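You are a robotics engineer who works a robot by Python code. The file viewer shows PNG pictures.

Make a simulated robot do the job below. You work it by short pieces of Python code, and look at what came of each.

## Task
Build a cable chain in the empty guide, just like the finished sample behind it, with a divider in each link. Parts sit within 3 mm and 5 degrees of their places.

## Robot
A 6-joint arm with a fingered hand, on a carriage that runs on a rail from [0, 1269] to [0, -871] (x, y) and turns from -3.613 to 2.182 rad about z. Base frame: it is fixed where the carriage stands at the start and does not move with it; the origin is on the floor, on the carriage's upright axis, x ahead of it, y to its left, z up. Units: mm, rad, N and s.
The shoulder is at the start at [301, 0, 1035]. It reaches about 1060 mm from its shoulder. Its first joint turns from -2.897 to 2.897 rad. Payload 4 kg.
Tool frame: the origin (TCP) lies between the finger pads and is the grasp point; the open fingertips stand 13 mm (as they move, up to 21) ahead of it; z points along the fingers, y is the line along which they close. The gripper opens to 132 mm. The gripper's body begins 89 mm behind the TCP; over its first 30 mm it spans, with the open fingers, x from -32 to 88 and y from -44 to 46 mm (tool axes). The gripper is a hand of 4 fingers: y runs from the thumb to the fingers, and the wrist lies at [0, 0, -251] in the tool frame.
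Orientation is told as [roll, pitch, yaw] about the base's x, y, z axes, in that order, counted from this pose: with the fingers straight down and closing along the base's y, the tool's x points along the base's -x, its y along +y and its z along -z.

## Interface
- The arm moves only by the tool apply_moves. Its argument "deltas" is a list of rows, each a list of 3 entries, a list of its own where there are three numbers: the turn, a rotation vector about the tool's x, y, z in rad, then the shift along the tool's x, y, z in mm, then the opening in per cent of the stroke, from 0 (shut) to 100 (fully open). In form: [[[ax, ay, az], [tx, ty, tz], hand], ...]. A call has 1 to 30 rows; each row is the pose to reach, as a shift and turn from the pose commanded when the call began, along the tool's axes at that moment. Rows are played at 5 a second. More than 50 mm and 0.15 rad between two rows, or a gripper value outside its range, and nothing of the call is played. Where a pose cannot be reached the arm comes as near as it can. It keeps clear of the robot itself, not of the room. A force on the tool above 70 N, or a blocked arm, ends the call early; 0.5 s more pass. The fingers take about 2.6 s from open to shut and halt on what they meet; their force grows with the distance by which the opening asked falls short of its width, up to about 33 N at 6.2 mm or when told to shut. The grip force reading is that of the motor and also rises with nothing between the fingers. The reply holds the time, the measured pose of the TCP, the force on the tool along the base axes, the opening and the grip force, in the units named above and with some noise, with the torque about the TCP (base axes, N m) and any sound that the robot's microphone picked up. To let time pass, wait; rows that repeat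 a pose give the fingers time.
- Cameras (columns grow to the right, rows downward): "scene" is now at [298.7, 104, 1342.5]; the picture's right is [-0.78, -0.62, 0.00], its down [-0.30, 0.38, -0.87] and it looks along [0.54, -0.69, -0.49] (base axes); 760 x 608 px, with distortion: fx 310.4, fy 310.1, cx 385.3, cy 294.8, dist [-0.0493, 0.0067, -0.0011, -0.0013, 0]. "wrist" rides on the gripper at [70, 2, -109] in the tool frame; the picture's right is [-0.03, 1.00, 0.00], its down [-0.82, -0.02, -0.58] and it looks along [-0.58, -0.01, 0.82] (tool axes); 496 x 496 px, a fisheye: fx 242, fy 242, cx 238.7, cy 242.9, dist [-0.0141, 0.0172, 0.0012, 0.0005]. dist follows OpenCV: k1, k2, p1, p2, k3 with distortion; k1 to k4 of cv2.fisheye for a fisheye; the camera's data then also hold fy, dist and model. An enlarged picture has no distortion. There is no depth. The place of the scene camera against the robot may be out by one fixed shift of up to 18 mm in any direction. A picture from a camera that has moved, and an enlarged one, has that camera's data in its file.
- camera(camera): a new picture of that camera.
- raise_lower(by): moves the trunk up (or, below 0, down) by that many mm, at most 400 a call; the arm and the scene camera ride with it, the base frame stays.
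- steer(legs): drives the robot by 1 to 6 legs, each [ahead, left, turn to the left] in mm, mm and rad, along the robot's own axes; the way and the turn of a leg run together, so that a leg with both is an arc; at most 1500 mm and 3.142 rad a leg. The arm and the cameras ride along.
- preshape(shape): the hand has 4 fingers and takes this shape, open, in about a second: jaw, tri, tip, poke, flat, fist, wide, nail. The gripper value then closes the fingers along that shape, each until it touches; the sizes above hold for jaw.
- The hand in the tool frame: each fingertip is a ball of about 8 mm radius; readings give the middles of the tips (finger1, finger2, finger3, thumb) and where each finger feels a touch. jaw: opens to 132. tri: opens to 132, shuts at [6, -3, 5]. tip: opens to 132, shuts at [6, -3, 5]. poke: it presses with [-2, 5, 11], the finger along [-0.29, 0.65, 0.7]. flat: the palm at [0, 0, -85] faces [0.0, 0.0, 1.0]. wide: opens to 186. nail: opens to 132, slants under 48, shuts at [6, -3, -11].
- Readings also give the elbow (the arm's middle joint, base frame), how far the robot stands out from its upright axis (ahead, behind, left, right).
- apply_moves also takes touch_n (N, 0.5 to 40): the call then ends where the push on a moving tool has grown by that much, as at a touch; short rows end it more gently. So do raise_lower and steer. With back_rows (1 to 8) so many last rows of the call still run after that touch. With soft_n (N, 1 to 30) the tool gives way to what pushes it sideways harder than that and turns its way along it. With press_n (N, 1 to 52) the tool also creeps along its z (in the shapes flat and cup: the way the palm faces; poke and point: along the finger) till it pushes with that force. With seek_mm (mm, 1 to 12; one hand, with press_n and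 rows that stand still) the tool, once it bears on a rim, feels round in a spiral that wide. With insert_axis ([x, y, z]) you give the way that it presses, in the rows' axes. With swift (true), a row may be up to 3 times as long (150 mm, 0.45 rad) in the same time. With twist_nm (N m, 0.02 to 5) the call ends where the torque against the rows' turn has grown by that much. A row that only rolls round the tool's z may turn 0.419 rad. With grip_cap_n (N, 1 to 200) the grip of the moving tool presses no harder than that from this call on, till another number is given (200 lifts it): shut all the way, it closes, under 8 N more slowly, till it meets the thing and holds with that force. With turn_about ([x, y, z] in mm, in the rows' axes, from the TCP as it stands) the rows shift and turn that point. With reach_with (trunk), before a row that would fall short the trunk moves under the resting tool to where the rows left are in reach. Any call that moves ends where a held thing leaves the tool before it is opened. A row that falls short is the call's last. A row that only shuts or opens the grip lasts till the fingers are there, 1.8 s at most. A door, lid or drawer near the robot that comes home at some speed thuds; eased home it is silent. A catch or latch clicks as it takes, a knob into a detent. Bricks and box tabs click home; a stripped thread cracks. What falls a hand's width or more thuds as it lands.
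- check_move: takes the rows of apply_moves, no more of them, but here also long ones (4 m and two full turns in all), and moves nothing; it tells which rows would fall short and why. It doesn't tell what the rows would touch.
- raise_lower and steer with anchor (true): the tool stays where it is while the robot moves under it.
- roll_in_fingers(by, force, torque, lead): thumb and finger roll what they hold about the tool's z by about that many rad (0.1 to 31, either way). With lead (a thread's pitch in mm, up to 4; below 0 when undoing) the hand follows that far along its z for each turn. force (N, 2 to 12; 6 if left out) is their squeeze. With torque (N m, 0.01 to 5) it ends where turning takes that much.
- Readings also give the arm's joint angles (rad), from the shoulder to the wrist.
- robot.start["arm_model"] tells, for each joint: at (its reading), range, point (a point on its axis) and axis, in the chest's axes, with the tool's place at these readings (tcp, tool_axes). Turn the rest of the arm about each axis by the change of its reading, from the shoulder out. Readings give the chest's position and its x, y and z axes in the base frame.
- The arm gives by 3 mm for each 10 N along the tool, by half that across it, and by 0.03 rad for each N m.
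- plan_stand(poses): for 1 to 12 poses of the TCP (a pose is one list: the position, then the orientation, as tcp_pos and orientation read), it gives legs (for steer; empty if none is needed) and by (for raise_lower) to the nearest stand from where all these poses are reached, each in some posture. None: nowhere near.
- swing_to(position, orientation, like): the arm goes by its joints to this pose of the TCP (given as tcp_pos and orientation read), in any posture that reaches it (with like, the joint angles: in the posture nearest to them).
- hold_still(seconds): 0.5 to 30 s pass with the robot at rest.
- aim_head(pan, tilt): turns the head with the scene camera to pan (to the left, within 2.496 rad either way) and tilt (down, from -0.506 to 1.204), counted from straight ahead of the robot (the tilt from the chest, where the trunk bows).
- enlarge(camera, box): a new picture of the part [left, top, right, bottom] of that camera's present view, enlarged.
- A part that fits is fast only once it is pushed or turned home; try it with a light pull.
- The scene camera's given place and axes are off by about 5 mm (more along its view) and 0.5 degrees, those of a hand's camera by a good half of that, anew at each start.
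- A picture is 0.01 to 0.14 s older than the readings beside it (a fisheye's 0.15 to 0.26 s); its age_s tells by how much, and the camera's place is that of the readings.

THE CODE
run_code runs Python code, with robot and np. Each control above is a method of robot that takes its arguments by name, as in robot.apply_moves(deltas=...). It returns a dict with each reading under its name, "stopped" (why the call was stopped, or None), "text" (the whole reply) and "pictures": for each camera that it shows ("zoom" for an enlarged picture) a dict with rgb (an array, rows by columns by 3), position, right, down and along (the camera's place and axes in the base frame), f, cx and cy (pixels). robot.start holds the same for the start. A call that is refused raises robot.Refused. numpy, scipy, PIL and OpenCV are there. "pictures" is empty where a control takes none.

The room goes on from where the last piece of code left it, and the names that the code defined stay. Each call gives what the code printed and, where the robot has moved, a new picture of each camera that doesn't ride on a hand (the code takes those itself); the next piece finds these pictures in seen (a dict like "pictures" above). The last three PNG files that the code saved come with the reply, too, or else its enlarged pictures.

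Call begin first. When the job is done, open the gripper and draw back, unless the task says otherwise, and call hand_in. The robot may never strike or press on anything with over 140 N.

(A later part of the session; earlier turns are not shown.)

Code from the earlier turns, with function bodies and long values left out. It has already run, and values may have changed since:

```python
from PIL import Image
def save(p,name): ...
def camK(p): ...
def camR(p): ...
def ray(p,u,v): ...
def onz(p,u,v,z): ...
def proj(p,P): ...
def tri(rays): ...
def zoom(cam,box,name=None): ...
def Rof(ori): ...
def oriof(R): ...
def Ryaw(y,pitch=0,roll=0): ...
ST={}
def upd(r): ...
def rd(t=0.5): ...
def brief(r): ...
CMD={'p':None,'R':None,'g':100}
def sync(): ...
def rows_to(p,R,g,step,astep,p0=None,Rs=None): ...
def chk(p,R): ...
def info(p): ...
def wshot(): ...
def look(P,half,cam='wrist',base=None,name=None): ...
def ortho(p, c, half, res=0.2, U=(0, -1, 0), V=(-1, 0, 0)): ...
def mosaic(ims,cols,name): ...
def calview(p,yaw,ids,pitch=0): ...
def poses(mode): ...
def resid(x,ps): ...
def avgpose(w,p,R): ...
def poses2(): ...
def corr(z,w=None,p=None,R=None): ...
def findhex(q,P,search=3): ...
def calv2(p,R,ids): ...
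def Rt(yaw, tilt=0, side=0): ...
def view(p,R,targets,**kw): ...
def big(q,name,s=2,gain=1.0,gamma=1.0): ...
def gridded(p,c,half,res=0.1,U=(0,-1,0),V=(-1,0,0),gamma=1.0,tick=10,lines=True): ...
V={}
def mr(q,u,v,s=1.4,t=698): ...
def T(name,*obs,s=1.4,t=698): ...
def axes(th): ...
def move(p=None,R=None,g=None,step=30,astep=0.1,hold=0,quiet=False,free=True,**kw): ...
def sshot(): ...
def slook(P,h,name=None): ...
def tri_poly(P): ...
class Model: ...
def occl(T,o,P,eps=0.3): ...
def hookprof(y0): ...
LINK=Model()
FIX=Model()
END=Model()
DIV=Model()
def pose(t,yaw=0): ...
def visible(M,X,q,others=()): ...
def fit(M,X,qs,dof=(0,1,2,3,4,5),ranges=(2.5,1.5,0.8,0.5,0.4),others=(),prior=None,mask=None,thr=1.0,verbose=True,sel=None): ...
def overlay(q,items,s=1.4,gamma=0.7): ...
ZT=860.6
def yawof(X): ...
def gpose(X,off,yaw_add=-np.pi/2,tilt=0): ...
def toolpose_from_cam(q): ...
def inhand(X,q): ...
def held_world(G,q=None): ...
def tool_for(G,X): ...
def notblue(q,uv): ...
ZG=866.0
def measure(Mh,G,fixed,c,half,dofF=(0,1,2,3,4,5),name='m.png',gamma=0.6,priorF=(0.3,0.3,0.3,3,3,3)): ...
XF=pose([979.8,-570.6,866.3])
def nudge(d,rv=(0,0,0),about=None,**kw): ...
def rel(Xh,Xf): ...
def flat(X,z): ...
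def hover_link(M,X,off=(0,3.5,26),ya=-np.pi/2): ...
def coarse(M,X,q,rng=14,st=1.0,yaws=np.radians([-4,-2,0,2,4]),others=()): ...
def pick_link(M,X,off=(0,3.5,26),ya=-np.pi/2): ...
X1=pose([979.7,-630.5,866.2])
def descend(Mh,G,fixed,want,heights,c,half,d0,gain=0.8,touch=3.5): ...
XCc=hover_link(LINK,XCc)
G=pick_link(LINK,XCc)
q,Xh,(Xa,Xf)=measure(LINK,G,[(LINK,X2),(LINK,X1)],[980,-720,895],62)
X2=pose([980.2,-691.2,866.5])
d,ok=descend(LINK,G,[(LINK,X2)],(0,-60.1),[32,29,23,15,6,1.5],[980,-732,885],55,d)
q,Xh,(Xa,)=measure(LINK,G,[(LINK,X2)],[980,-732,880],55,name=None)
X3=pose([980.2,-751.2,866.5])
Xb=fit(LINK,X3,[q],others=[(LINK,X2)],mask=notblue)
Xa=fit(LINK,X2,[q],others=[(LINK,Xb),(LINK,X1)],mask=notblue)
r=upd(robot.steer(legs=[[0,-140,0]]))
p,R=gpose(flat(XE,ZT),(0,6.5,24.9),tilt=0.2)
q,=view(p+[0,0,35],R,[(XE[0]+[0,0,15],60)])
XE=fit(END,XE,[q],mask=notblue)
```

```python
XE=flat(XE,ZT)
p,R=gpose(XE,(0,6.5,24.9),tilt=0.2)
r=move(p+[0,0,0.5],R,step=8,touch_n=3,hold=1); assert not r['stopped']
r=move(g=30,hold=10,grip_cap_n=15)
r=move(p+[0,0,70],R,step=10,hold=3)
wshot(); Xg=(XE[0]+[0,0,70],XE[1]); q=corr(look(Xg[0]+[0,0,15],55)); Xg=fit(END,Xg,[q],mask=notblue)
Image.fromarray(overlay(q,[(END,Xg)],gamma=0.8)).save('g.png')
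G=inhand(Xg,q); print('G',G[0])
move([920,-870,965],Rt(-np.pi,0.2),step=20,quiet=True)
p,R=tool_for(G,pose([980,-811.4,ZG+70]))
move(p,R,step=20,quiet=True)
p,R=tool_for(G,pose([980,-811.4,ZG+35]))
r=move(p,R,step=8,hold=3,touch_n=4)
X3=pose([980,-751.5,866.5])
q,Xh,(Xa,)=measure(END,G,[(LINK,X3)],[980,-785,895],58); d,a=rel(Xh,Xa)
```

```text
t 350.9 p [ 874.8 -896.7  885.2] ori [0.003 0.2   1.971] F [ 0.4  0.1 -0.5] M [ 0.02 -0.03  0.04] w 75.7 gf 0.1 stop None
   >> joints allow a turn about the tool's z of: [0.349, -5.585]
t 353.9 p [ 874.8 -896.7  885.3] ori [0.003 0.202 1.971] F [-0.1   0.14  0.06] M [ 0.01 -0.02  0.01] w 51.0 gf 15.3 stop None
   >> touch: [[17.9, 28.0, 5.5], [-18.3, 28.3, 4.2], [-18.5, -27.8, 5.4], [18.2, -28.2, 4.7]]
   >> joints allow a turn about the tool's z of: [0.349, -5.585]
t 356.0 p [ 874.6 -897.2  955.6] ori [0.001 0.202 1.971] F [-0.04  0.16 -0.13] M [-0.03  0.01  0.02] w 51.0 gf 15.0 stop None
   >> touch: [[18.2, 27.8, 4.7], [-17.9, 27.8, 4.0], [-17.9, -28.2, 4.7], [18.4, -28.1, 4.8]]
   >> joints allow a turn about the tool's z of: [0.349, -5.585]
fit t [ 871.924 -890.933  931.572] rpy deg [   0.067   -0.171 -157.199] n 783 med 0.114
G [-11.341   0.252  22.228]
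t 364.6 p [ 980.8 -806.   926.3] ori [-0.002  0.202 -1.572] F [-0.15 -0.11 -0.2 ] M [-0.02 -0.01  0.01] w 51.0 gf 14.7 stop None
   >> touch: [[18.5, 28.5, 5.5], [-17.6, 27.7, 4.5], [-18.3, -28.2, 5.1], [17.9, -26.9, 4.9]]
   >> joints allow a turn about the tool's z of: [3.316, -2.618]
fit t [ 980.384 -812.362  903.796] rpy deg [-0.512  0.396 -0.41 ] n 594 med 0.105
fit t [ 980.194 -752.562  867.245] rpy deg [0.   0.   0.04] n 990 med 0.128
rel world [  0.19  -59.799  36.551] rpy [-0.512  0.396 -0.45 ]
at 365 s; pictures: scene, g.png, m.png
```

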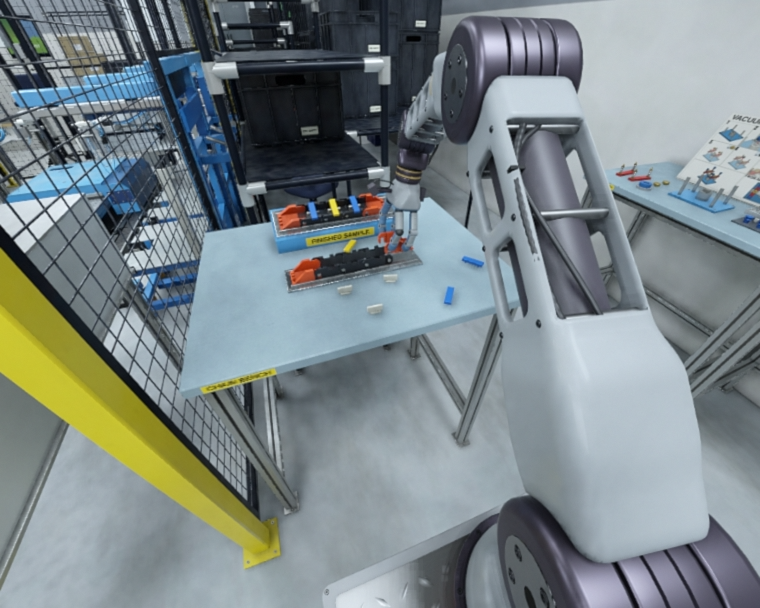

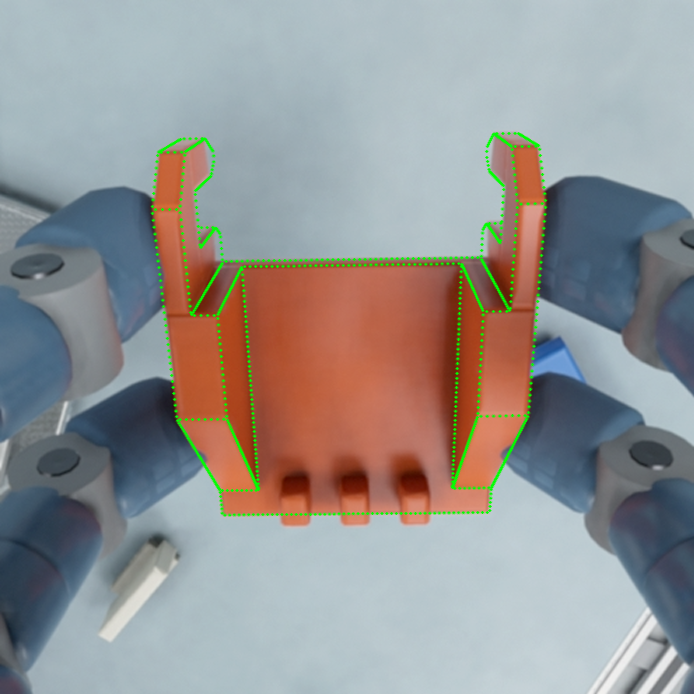

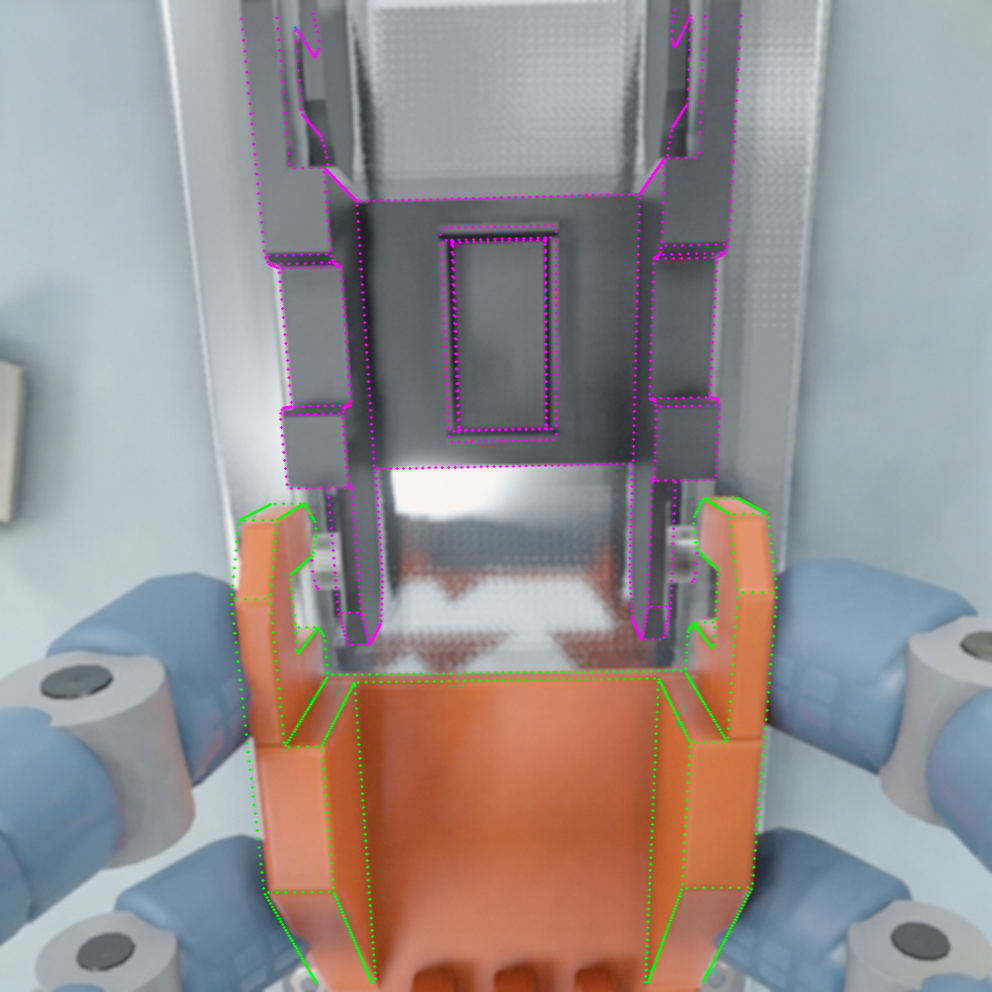

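```python
nudge([0,0,0],rv=[0.004,-0.004,0.007],about=Xh[0],quiet=True)
q,Xh,(Xa,)=measure(END,G,[(LINK,X3)],[980,-790,895],58); d,a=rel(Xh,Xa)
X3=pose([980,-752,866.7])
d,ok=descend(END,G,[(LINK,X3)],(0,-60.0),[32,29,23,15,6,1.5],[980,-792,885],58,d,gain=0.6)
```

```text
fit t [ 980.295 -811.174  902.999] rpy deg [ 0.103 -0.217  0.374] n 697 med 0.13
fit t [ 980.587 -751.593  867.388] rpy deg [0.    0.    0.121] n 952 med 0.115
rel world [ -0.291 -59.581  35.61 ] rpy [ 0.103 -0.217  0.253]
fit t [ 979.933 -812.022  897.979] rpy deg [ 0.385 -0.556  0.113] n 661 med 0.136
fit t [ 980.193 -752.307  865.938] rpy deg [0.   0.   0.05] n 916 med 0.111
rel world [ -0.26  -59.716  32.042] rpy [ 0.386 -0.556  0.063]
   h 32 F [ 0.16  0.03 -0.36]
fit t [ 979.856 -811.64   895.257] rpy deg [ 0.05  -0.343  0.289] n 708 med 0.094
fit t [ 980.802 -752.468  866.138] rpy deg [0.    0.    0.134] n 910 med 0.114
rel world [ -0.946 -59.172  29.119] rpy [ 0.051 -0.343  0.155]
   h 29 F [-0.02  0.12 -0.49]
fit t [ 981.133 -813.216  889.262] rpy deg [ 0.088 -0.405  0.286] n 730 med 0.11
fit t [ 980.301 -752.702  866.392] rpy deg [0.    0.    0.077] n 898 med 0.111
rel world [  0.833 -60.514  22.869] rpy [ 0.089 -0.405  0.209]
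   h 23 F [-0.09 -0.14 -0.32]
fit t [ 979.468 -811.284  881.622] rpy deg [ 0.122 -0.268  0.243] n 713 med 0.099
fit t [ 979.58  -752.119  866.892] rpy deg [0.    0.    0.294] n 911 med 0.116
rel world [ -0.112 -59.166  14.731] rpy [ 0.123 -0.267 -0.051]
   h 15 F [-0.08 -0.62 -0.52]
fit t [ 980.8   -811.871  871.88 ] rpy deg [ 0.184 -0.25   0.055] n 669 med 0.107
fit t [ 980.751 -751.594  866.302] rpy deg [0.    0.    0.089] n 912 med 0.118
rel world [  0.049 -60.278   5.578] rpy [ 0.185 -0.249 -0.035]
   h 6 F [-0.04  1.94 -0.22]
fit t [ 979.815 -812.019  867.92 ] rpy deg [ 0.014 -0.383  0.058] n 658 med 0.12
fit t [ 979.88  -751.77   865.988] rpy deg [0.    0.    0.101] n 939 med 0.134
rel world [ -0.066 -60.25    1.932] rpy [ 0.015 -0.383 -0.043]
   h 1.5 F [-0.42  0.65  0.15]
at 374 s; pictures: scene, m.png
```

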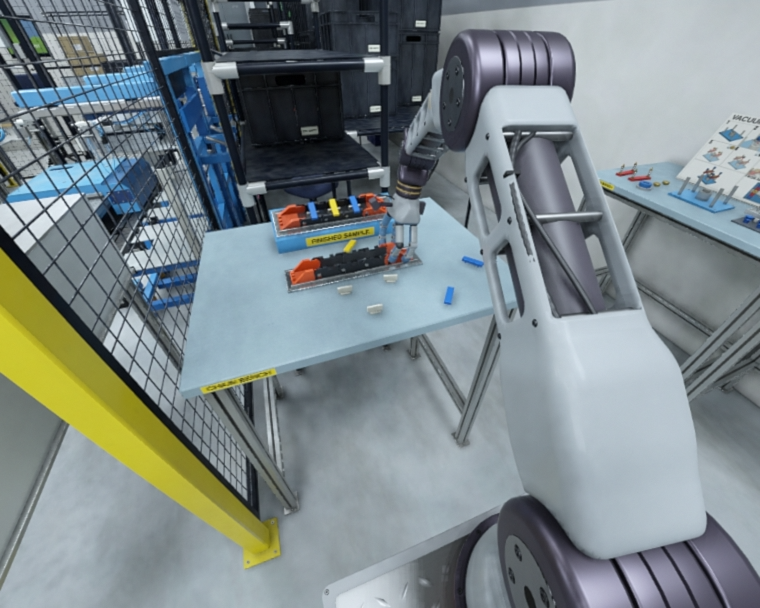

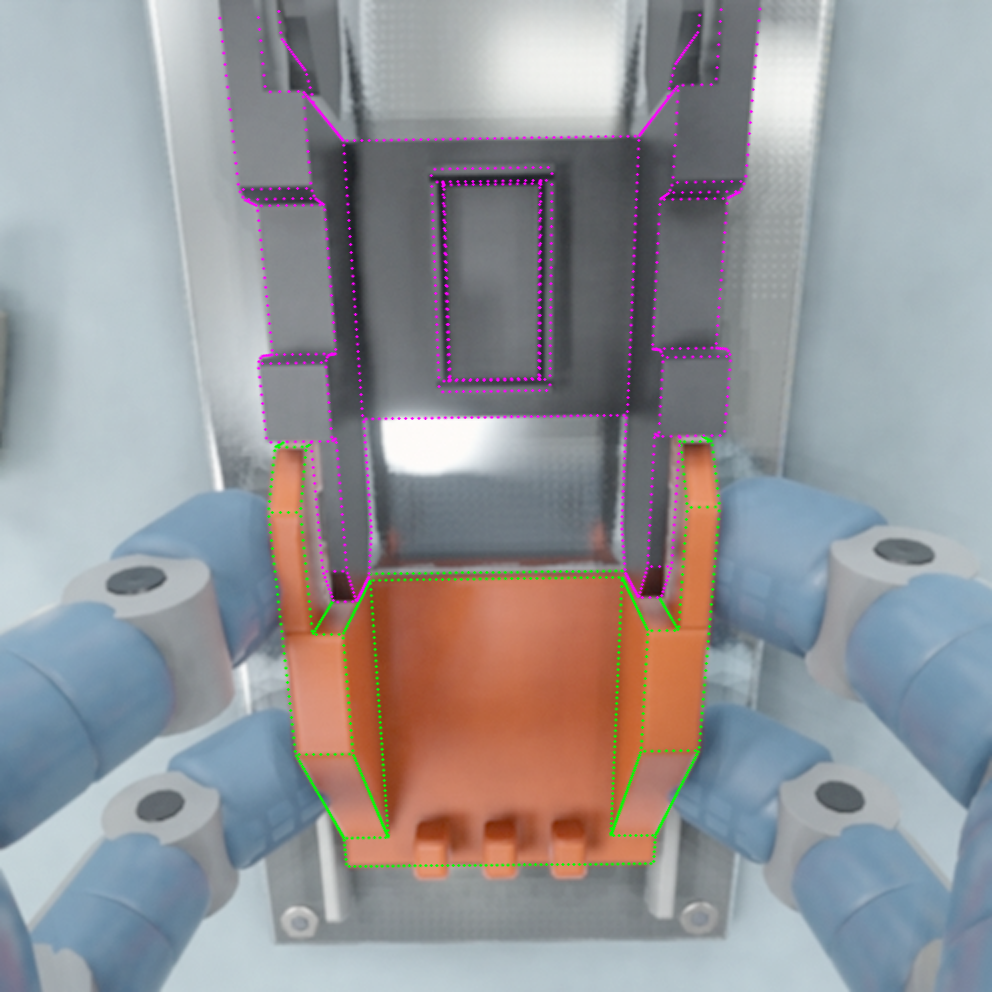

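```python
r=nudge([0,0.2,-7],step=0.7,touch_n=10,hold=2)
q,Xh,(Xa,)=measure(END,G,[(LINK,X3)],[980,-792,880],58,name=None); rel(Xh,Xa)
r=move(g=58,hold=6,free=False)
r=nudge([0,0,55],step=10); sync()
X4=pose([980,-812,866.5])
wshot(); q=corr(look([980,-795,880],62)); Xb=fit(END,X4,[q],others=[(LINK,X3)],mask=notblue); Xa=fit(LINK,X3,[q],others=[(END,Xb),(LINK,X2)],mask=notblue); rel(Xb,Xa)
Image.fromarray(overlay(q,[(END,Xb),(LINK,Xa)],s=1.4,gamma=0.6)).save('g.png')
move([960,-790,990],quiet=True)
DP=[[888,-652,872],[892,-765,872],[805,-693.5,872]]
qs=view([890,-705,1000],Rt(0),[(P,32) for P in DP])
XD=[]
for P,q in zip(DP,qs):
    X=coarse(DIV,pose([P[0],P[1],ZT]),q,rng=12,yaws=np.radians(np.arange(-24,25,4))); XD.append(fit(DIV,X,[q],dof=(0,1,2,5)))
mosaic([overlay(q,[(DIV,X)],s=1,gamma=1) for q,X in zip(qs,XD)],3,'m.png')
sshot(); slook([980,-696,880],140,'z.png')
```

```text
t 377.0 p [ 981.6 -804.8  890. ] ori [ 0.008  0.206 -1.562] F [0.  0.5 1.8] M [-0.02  0.04 -0.01] w 51.1 gf 14.6 stop stopped in row 12: the force on the tool changed by as much as was asked; the commanded pose now lies on the row's line, as far along as the tool got
   >> touch: [[18.2, 27.9, 6.1], [-18.1, 28.2, 4.5], [-17.8, -28.1, 5.2], [17.3, -28.4, 5.3]]
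   >> joints allow a turn about the tool's z of: [3.316, -2.618]
   >> stopped in row 12: the force on the tool changed by as much as was asked; the commanded pose now lies on the row's line, as far along as the tool got
fit t [ 981.203 -811.689  867.282] rpy deg [-0.408  0.106  0.173] n 641 med 0.108
fit t [ 981.147 -751.447  866.315] rpy deg [0.    0.    0.227] n 903 med 0.118
rel world [  0.056 -60.241   0.967] rpy [-0.409  0.105 -0.054]
t 379.6 p [ 981.7 -804.9  889.5] ori [ 0.01   0.206 -1.56 ] F [0.07 0.04 0.58] M [-0.01 -0.02 -0.02] w 75.6 gf 0.1 stop None
   >> joints allow a turn about the tool's z of: [3.316, -2.618]
t 381.2 p [ 983.8 -805.   944.8] ori [ 0.012  0.206 -1.56 ] F [0.14 0.25 0.7 ] M [ 0.04 -0.01 -0.03] w 75.6 gf 0.0 stop None
   >> joints allow a turn about the tool's z of: [3.316, -2.618]
fit t [ 981.487 -810.972  867.721] rpy deg [-0.262  0.406  0.242] n 627 med 0.104
fit t [ 981.441 -751.073  865.805] rpy deg [-0.254  0.361  0.165] n 860 med 0.106
rel world [  0.045 -59.899   1.916] rpy [-0.009  0.044  0.078]
fit t [ 890.677 -648.913  860.352] rpy deg [ 0.     0.    -2.074] n 287 med 0.049
fit t [ 897.335 -764.855  859.477] rpy deg [  0.      0.    -16.403] n 310 med 0.059
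fit t [ 805.22  -696.613  860.705] rpy deg [ 0.     0.    -3.134] n 204 med 0.033
at 387 s; pictures: scene, g.png, m.png, z.png
```

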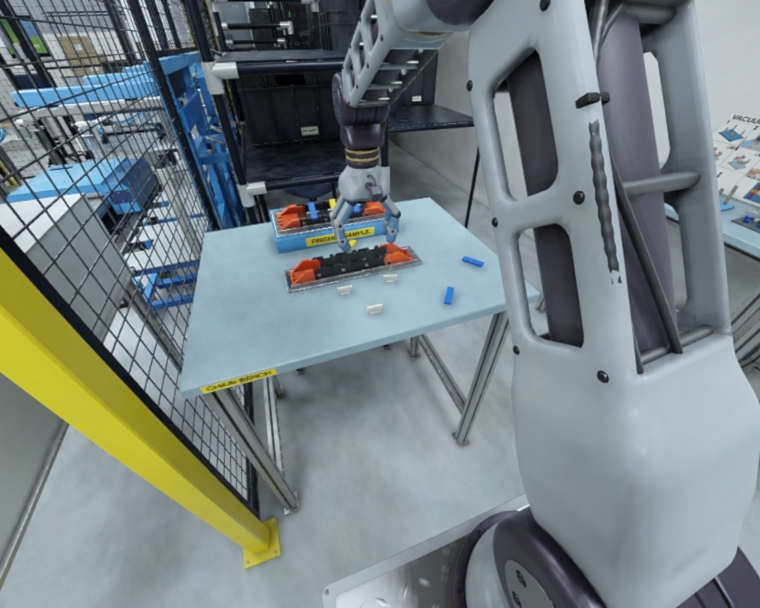

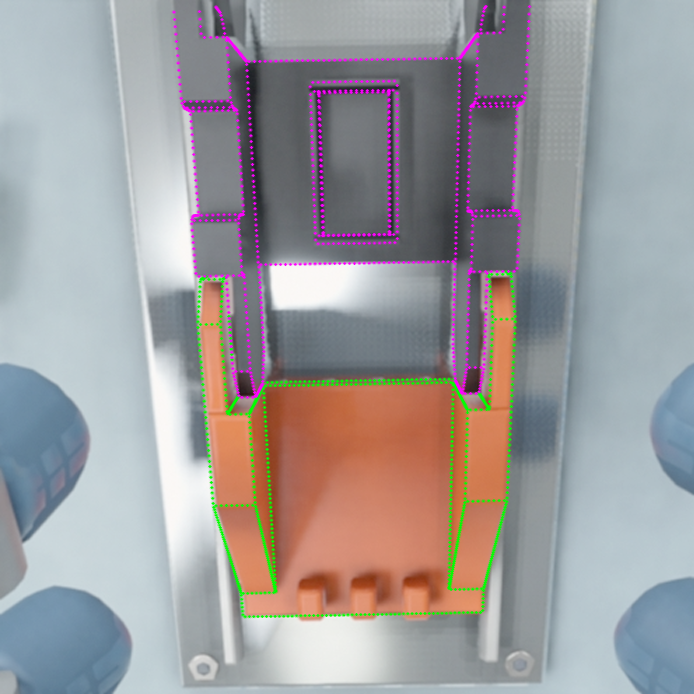

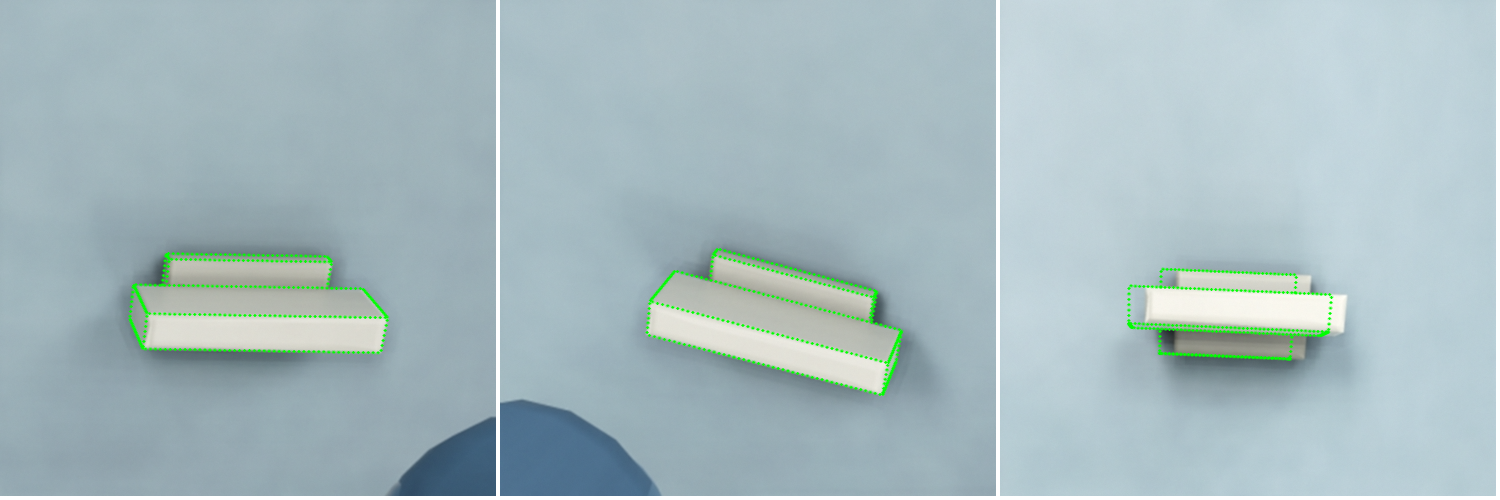

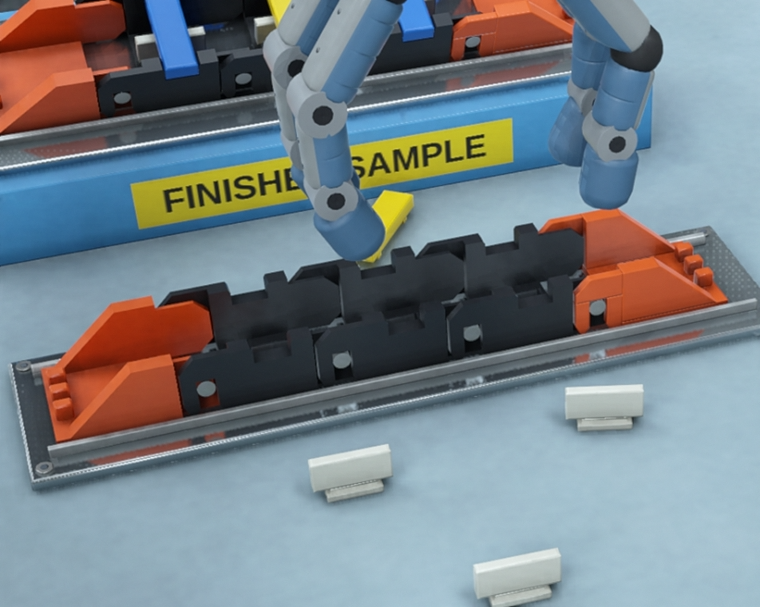

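```python
move([1000,-560,970],Rt(0),g=26,quiet=True)
move([1044,-555,950],Rt(0),quiet=True,hold=2)
r=move([1043,-555,892],step=10,touch_n=3,hold=2)
r=nudge([-14,0,0],step=0.7,touch_n=1.5); print(r['fingertips'])
r=rd(0.6); brief(r)
wshot(); q=corr(look([990,-570,885],50)); Xf=fit(FIX,XF,[q],mask=notblue,dof=(0,1,2,5),others=[(LINK,X1)]); tp=toolpose_from_cam(q)[0]; print(tp,tp[0]-Xf[0][0]-28)
Image.fromarray(overlay(q,[(FIX,Xf)],s=1.5,gamma=0.8)).save('m.png')
nudge([8,0,0],step=4,quiet=True); nudge([0,0,80],step=20,quiet=True); sync()
```

```text
!! off by [-3.6 -2.5 -2.4] [-0.002  0.005  0.   ]
t 388.4 p [ 996.4 -562.5  967.6] ori [-0.002  0.005  0.   ] F [-0.5  1.   0.3] M [-0.01  0.03  0.04] w 35.0 gf 0.1 stop None
   >> joints allow a turn about the tool's z of: [4.363, -1.571]
Traceback (most recent call last):
  File "code49", line 2, in <module>
    move([1000,-560,970],Rt(0),g=26,quiet=True)
    ~~~~^^^^^^^^^^^^^^^^^^^^^^^^^^^^^^^^^^^^^^^
  File "code23", line 19, in move
    print('!! off by',ep,er); brief(r); sync(); raise RuntimeError('fell short')
                                                ^^^^^^^^^^^^^^^^^^^^^^^^^^^^^^^^
RuntimeError: fell short
at 388 s; pictures: scene
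```

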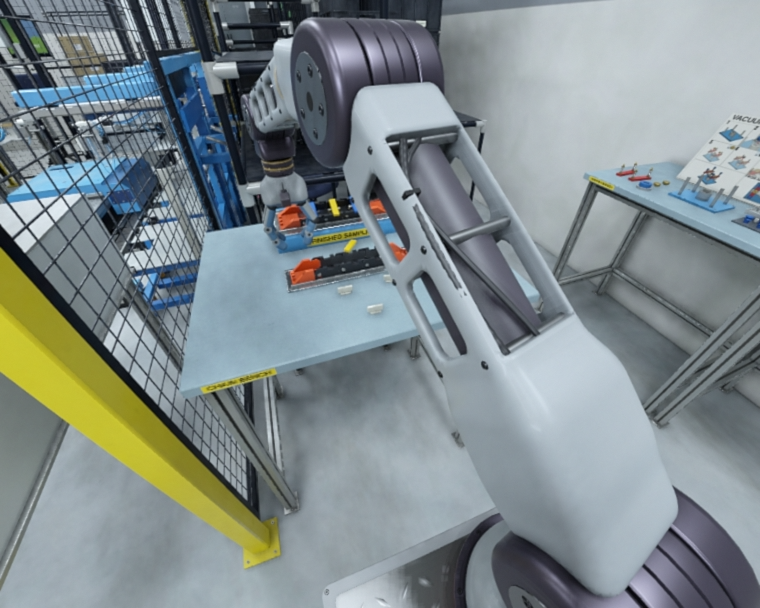

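```python
r=rd(0.5); brief(r); sync()
chk([1043,-555,892],Rt(0))
move([1044,-555,950],Rt(0),quiet=True,hold=2)
r=move([1043,-555,892],step=10,touch_n=3,hold=2)
r=nudge([-14,0,0],step=0.7,touch_n=1.5); print(r['fingertips'])
r=rd(0.6); brief(r)
wshot(); q=corr(look([990,-570,885],50)); Xf=fit(FIX,XF,[q],mask=notblue,dof=(0,1,2,5),others=[(LINK,X1)]); tp=toolpose_from_cam(q)[0]; print(tp,tp[0]-Xf[0][0]-28)
Image.fromarray(overlay(q,[(FIX,Xf)],s=1.5,gamma=0.8)).save('m.png')
nudge([8,0,0],step=4,quiet=True); nudge([0,0,80],step=20,quiet=True); sync()
```

```text
t 388.9 p [ 996.4 -562.2  967.7] ori [0.    0.005 0.   ] F [-0.02 -0.12  0.09] M [0.01 0.02 0.01] w 35.0 gf 0.1 stop None
every row is in reach
fingertips at the last pose, as now bent (base frame): [[1028.0, -529.0, 889.0], [1064.0, -529.0, 890.0], [1064.0, -579.0, 890.0], [1028.0, -579.0, 890.0]]
t 392.6 p [1046.2 -555.6  893.8] ori [-0.003 -0.002 -0.001] F [-0.49  0.34 -0.37] M [ 0.   -0.03 -0.01] w 35.0 gf 0.0 stop None
   >> joints allow a turn about the tool's z of: [4.363, -1.571]
t 397.1 p [1033.2 -553.7  893.8] ori [-0.003 -0.002  0.001] F [ 1.6 -0.2  0.7] M [0.01 0.04 0.01] w 34.7 gf 0.1 stop stopped in row 20: the force on the tool changed by as much as was asked; the commanded pose now lies on the row's line, as far along as the tool got
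   >> touch: [-, -, -, [25.2, -28.2, 0.0]]
   >> joints allow a turn about the tool's z of: [4.363, -1.571]
   >> stopped in row 20: the force on the tool changed by as much as was asked; the commanded pose now lies on the row's line, as far along as the tool got
[[18.4, 25.6, 4.5], [-18.7, 25.6, 5.6], [-18.1, -25.0, 4.8], [17.9, -25.1, 3.9]]
t 397.7 p [1033.4 -553.8  893.8] ori [-0.003 -0.002  0.001] F [ 1.61 -0.06 -0.25] M [0.   0.   0.05] w 34.7 gf 0.0 stop None
   >> touch: [-, -, -, [26.2, -26.8, 0.3]]
fit t [ 979.85  -571.143  866.63 ] rpy deg [ 0.     0.    -0.132] n 614 med 0.11
[1033.177 -554.569  893.292] 25.327735625827245
at 400 s; pictures: scene, m.png
```

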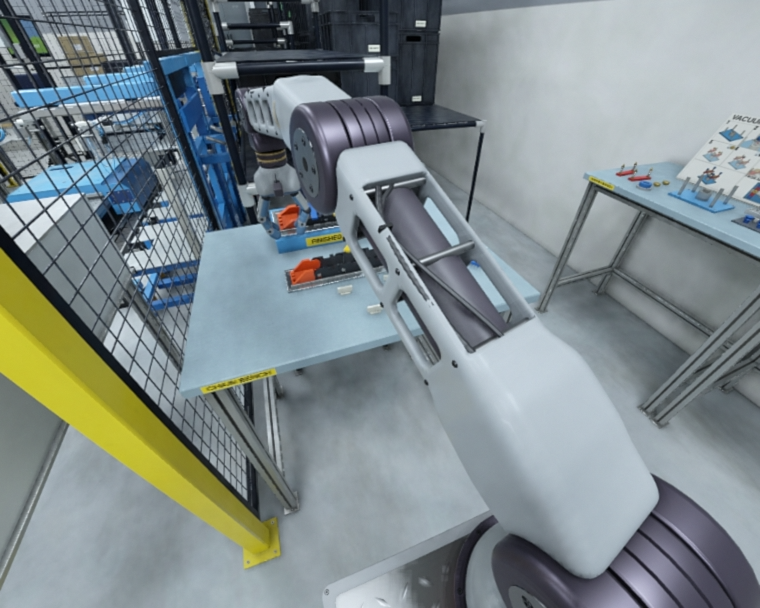

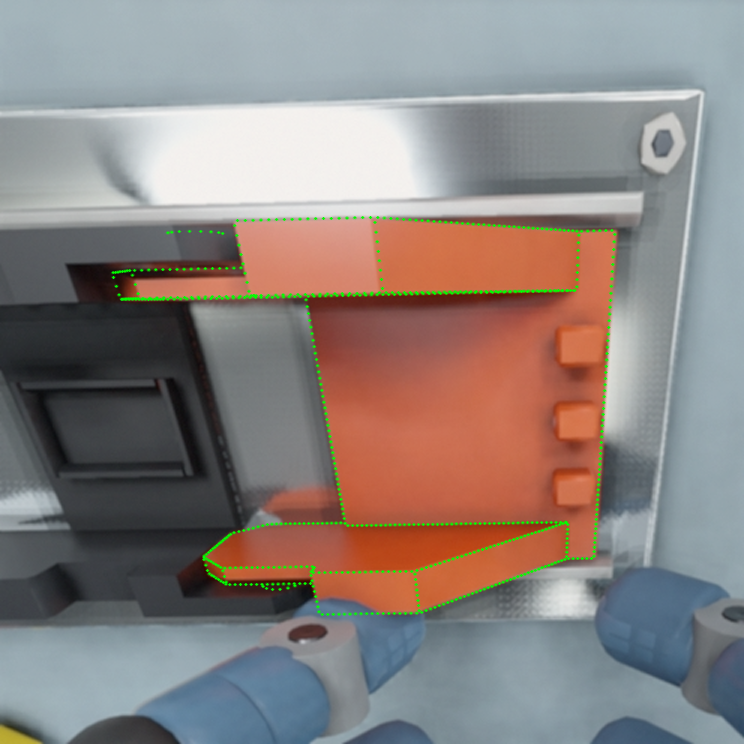

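```python
def servo_grasp(M,X,Gd,R,heights,half,cz,dof=(0,1,2,5),mask=notblue,tol=0.45,name='m.png',gamma=1.0,maxit=4):
    # Gd: wanted place of the part's origin in the tool frame
    for h in heights:
        for it in range(maxit):
            wshot(); q=corr(look(X[0]+[0,0,cz],half)); Xm=fit(M,X,[q],dof=dof,mask=mask,verbose=False); tp,tR=toolpose_from_cam(q)
            e=Xm[0]-tR@np.array(Gd)+[0,0,h]-tp
            print('h',h,'err',e,'part',Xm[0],round(np.degrees(yawof(Xm)),2),'tool yaw',round(np.degrees(oriof(tR)[2]),2))
            if it>0 and np.linalg.norm(e[:2])<tol and abs(e[2])<0.8: break
            if it==maxit-1: break
            if abs(e[2])<3: e=e*0.7
            r=nudge(e,step=3,touch_n=2,quiet=True)
            if r['stopped']: return None
            if h!=heights[-1]: break
    Image.fromarray(overlay(q,[(M,Xm)],gamma=gamma)).save(name)
    return Xm
XD[2]=pose([805.2,-694,ZT],np.radians(-3.1))
GD=[18.9,0.6,18.5]
def to_div(X,ya=0):
    R=Rt(yawof(X)+ya); p=np.array([X[0][0],X[0][1],ZT])-R@np.array(GD)
    move([p[0],p[1],max(CMD['p'][2],950)],R,g=33,quiet=True,hold=1)
    move(p+[0,0,28],R,quiet=True,step=12,hold=2)
    return R
R=to_div(XD[2])
Xm=servo_grasp(DIV,XD[2],GD,R,[14,0],35,10)
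brief(ST['r'])
```

```text
h 14 err [  1.391   1.774 -12.906] part [ 804.757 -693.299  860.598] -3.11 tool yaw -2.95
h 0 err [ -1.248   0.245 -14.782] part [ 805.06  -693.763  860.788] -3.15 tool yaw -3.0
h 0 err [ 0.456 -0.372  0.697] part [ 805.166 -693.086  860.039] -3.26 tool yaw -3.0
h 0 err [ 0.424 -0.393  0.798] part [ 805.187 -693.107  860.24 ] -3.26 tool yaw -3.0
h 0 err [-0.561 -0.06  -0.368] part [ 804.022 -694.126  860.265] -3.31 tool yaw -2.97
t 409.1 p [ 822.9 -696.1  878.2] ori [ 0.004  0.004 -0.052] F [ 0.14 -0.22 -0.25] M [-0.01  0.01 -0.04] w 44.5 gf 0.0 stop None
   >> joints allow a turn about the tool's z of: [4.363, -1.396]
at 409 s; pictures: scene, m.png
```

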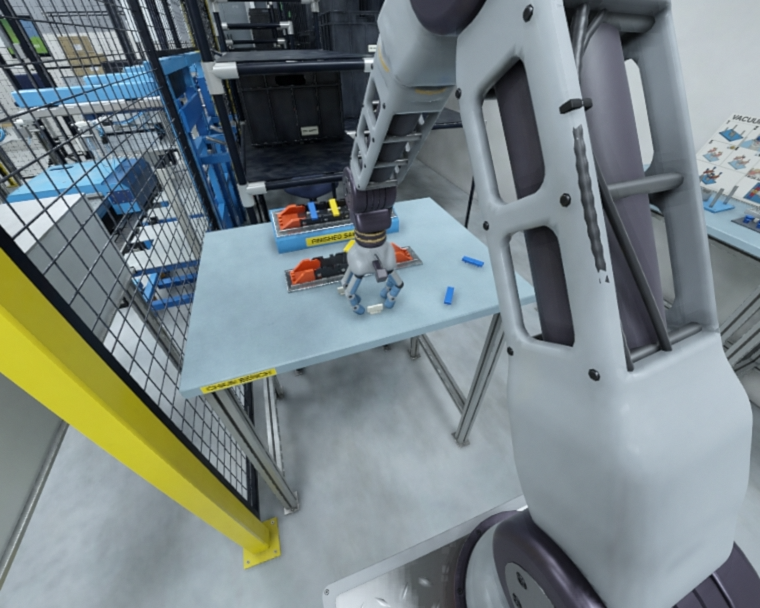

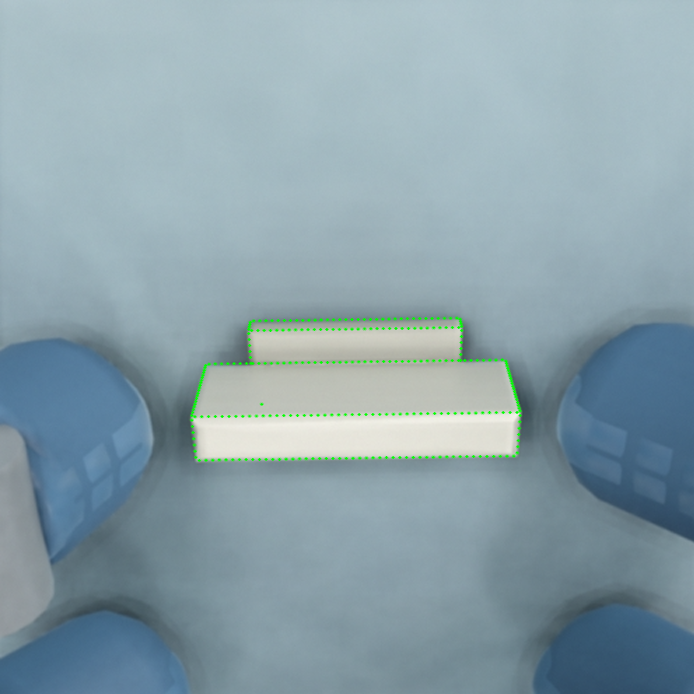

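```python
r=move(g=20,hold=12,grip_cap_n=6,free=False); print(r['fingertips'])
wshot(); q=corr(look(Xm[0]+[0,0,10],35)); Xg=fit(DIV,Xm,[q],mask=notblue); im1=overlay(q,[(DIV,Xg)],gamma=1); print(inhand(Xg,q)[0])
r=nudge([0,0,20],step=5); print(r['fingertips'])
G=inhand(Xg,q)
wshot(); q=corr(look(Xm[0]+[0,0,30],35)); Xg=fit(DIV,held_world(G,q),[q],mask=notblue); im2=overlay(q,[(DIV,Xg)],gamma=1); G=inhand(Xg,q); print(G[0])
mosaic([im1,im2],2,'m.png')
```

```text
t 412.8 p [ 822.8 -696.1  878.2] ori [ 0.004  0.004 -0.052] F [0.   0.11 0.03] M [ 0.    0.01 -0.02] w 27.6 gf 5.5 stop None
   >> touch: [[18.0, 18.3, 5.4], -, -, [18.0, -16.3, 5.3]]
   >> joints allow a turn about the tool's z of: [4.363, -1.396]
[[18.0, 24.1, 5.1], [-17.9, 18.3, 3.7], [-17.8, -18.3, 4.5], [17.5, -22.2, 5.4]]
fit t [ 804.136 -693.289  860.813] rpy deg [-0.22  -1.132 -3.001] n 236 med 0.044
[19.288  1.357 18.324]
t 414.7 p [ 824.9 -694.6  898.9] ori [ 0.004  0.004 -0.052] F [ 0.02 -0.14 -0.2 ] M [ 0.    0.   -0.02] w 25.8 gf 0.9 stop None
   >> touch: [[17.6, 18.3, 4.8], -, -, [18.5, -16.1, 5.6]]
   >> joints allow a turn about the tool's z of: [4.363, -1.396]
[[18.0, 24.1, 5.1], [-18.3, 16.2, 3.9], [-17.8, -16.3, 3.5], [17.2, -22.5, 5.7]]
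fit t [ 804.602 -692.83   880.274] rpy deg [-1.    -1.449 -3.161] n 235 med 0.053
[19.167  1.127 18.726]
at 415 s; pictures: scene, m.png
```

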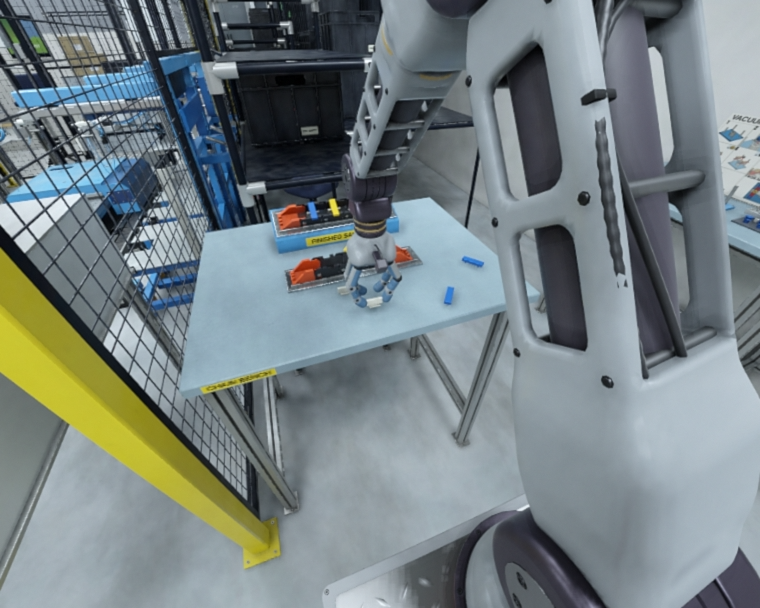

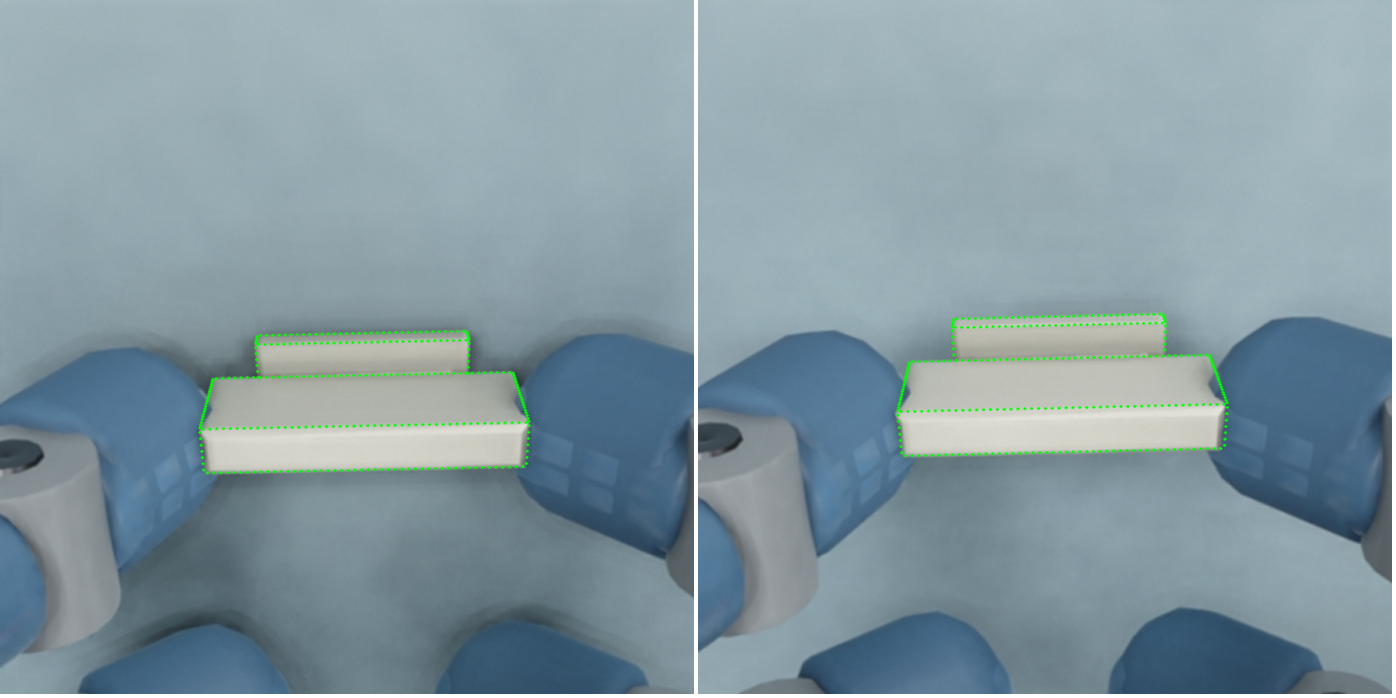

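```python
r=rd(2); brief(r); print(r['fingertips'])
wshot(); q=corr(look(Xg[0]+[0,0,10],35)); Xg=fit(DIV,held_world(G,q),[q],mask=notblue); G=inhand(Xg,q); print(G[0])
nudge([0,0,50],step=10,quiet=True)
X1=pose([980,-631,866.4]); X2=pose([980,-691.2,866.4]); X3=pose([980,-751.4,866.4])
p,R=tool_for(G,pose(X1[0]+[0,0,65])); print(p,oriof(R))
move(p,R,step=15,quiet=True)
p,R=tool_for(G,pose(X1[0]+[0,0,30]))
r=move(p,R,step=6,hold=3,touch_n=2); print(r['fingertips'])
q,Xh,(Xa,)=measure(DIV,G,[(LINK,X1)],X1[0]+[0,0,25],45); d,a=rel(Xh,Xa)
```

```text
t 416.7 p [ 824.9 -694.6  898.9] ori [ 0.004  0.004 -0.052] F [ 0.09 -0.05  0.03] M [-0.03 -0.01 -0.01] w 25.6 gf 1.0 stop None
   >> touch: [[17.9, 18.2, 4.6], -, -, [17.9, -16.2, 6.8]]
[[18.0, 24.1, 5.1], [-18.5, 16.8, 4.0], [-17.5, -17.5, 3.9], [17.2, -22.5, 5.7]]
fit t [ 804.673 -692.384  879.73 ] rpy deg [-0.294 -1.444 -2.884] n 237 med 0.056
[19.117  1.574 19.271]
[ 999.666 -632.779  950.093] [ 0.009  0.029 -0.001]
t 424.4 p [ 999.5 -634.1  914. ] ori [ 0.008  0.027 -0.004] F [ 0.35 -0.09  0.05] M [ 0.   -0.01  0.02] w 27.6 gf 4.2 stop None
   >> touch: [[18.7, 18.4, 5.0], -, -, [17.8, -16.3, 6.0]]
   >> joints allow a turn about the tool's z of: [4.363, -1.396]
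[[18.0, 24.0, 6.2], [-18.3, 19.3, 3.7], [-17.9, -18.1, 3.8], [18.6, -21.5, 4.9]]
fit t [ 979.588 -632.709  896.422] rpy deg [-0.177  0.357 -0.082] n 221 med 0.051
fit t [ 980.585 -630.986  866.115] rpy deg [0.    0.    0.048] n 792 med 0.078
rel world [-0.997 -1.723 30.307] rpy [-0.178  0.357 -0.129]
at 424 s; pictures: scene, m.png
```

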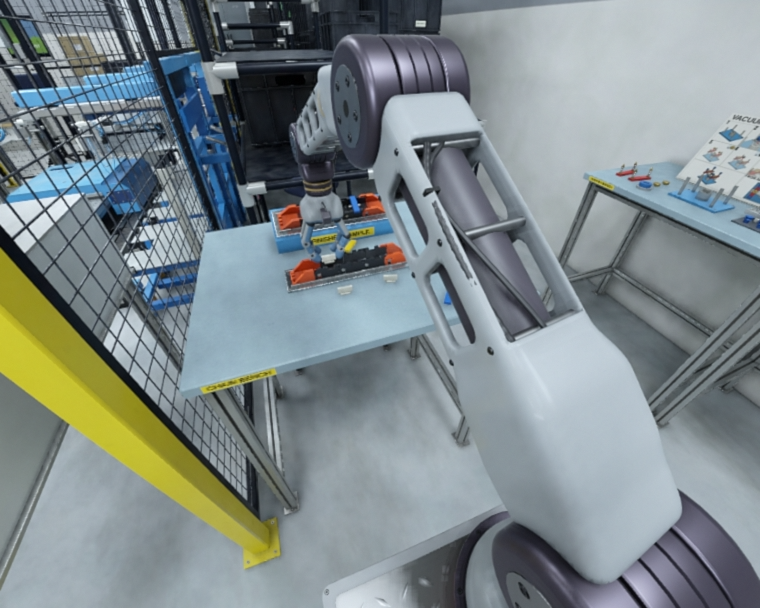

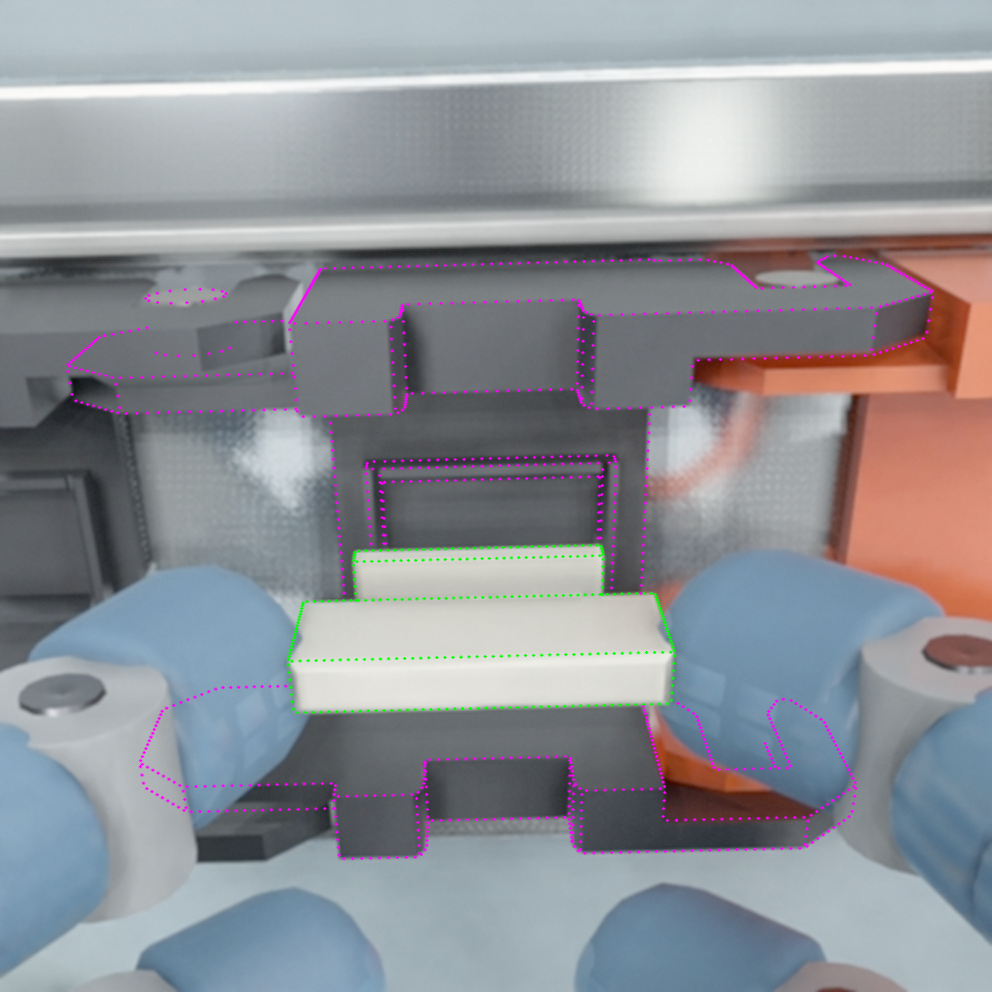

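```python
G=inhand(Xh,q)
d,ok=descend(DIV,G,[(LINK,X1)],(0.5,0),[23,16,10],X1[0]+[0,0,18],42,d,gain=0.9,touch=2)
brief(ST['r'])
```

```text
fit t [ 980.703 -631.11   888.832] rpy deg [ 0.56   0.202 -0.005] n 233 med 0.04
fit t [ 980.702 -631.275  866.252] rpy deg [0.    0.    0.151] n 775 med 0.07
rel world [ 0.001  0.164 22.58 ] rpy [ 0.56   0.204 -0.156]
   h 23 F [-0.02 -0.09 -0.17]
fit t [ 982.259 -631.439  883.362] rpy deg [-0.825  0.12  -0.511] n 223 med 0.046
fit t [ 980.877 -631.72   866.517] rpy deg [0.    0.    0.049] n 803 med 0.08
rel world [ 1.382  0.281 16.846] rpy [-0.825  0.119 -0.56 ]
   h 16 F [ 0.    0.04 -0.25]
fit t [ 980.062 -631.394  876.88 ] rpy deg [-0.019  0.089 -0.25 ] n 192 med 0.024
fit t [ 979.953 -630.822  867.227] rpy deg [0.   0.   0.09] n 770 med 0.07
rel world [ 0.109 -0.572  9.652] rpy [-0.019  0.089 -0.34 ]
   h 10 F [-0.06 -0.05 -0.2 ]
t 430.3 p [1000.4 -632.3  894.7] ori [ 0.008  0.027 -0.002] F [-0.06 -0.05 -0.2 ] M [-0.01 -0.02 -0.02] w 26.7 gf 2.0 stop None
   >> touch: [[17.7, 18.3, 5.8], -, -, [17.7, -15.9, 4.8]]
   >> joints allow a turn about the tool's z of: [4.363, -1.396]
at 430 s; pictures: scene, m.png
```

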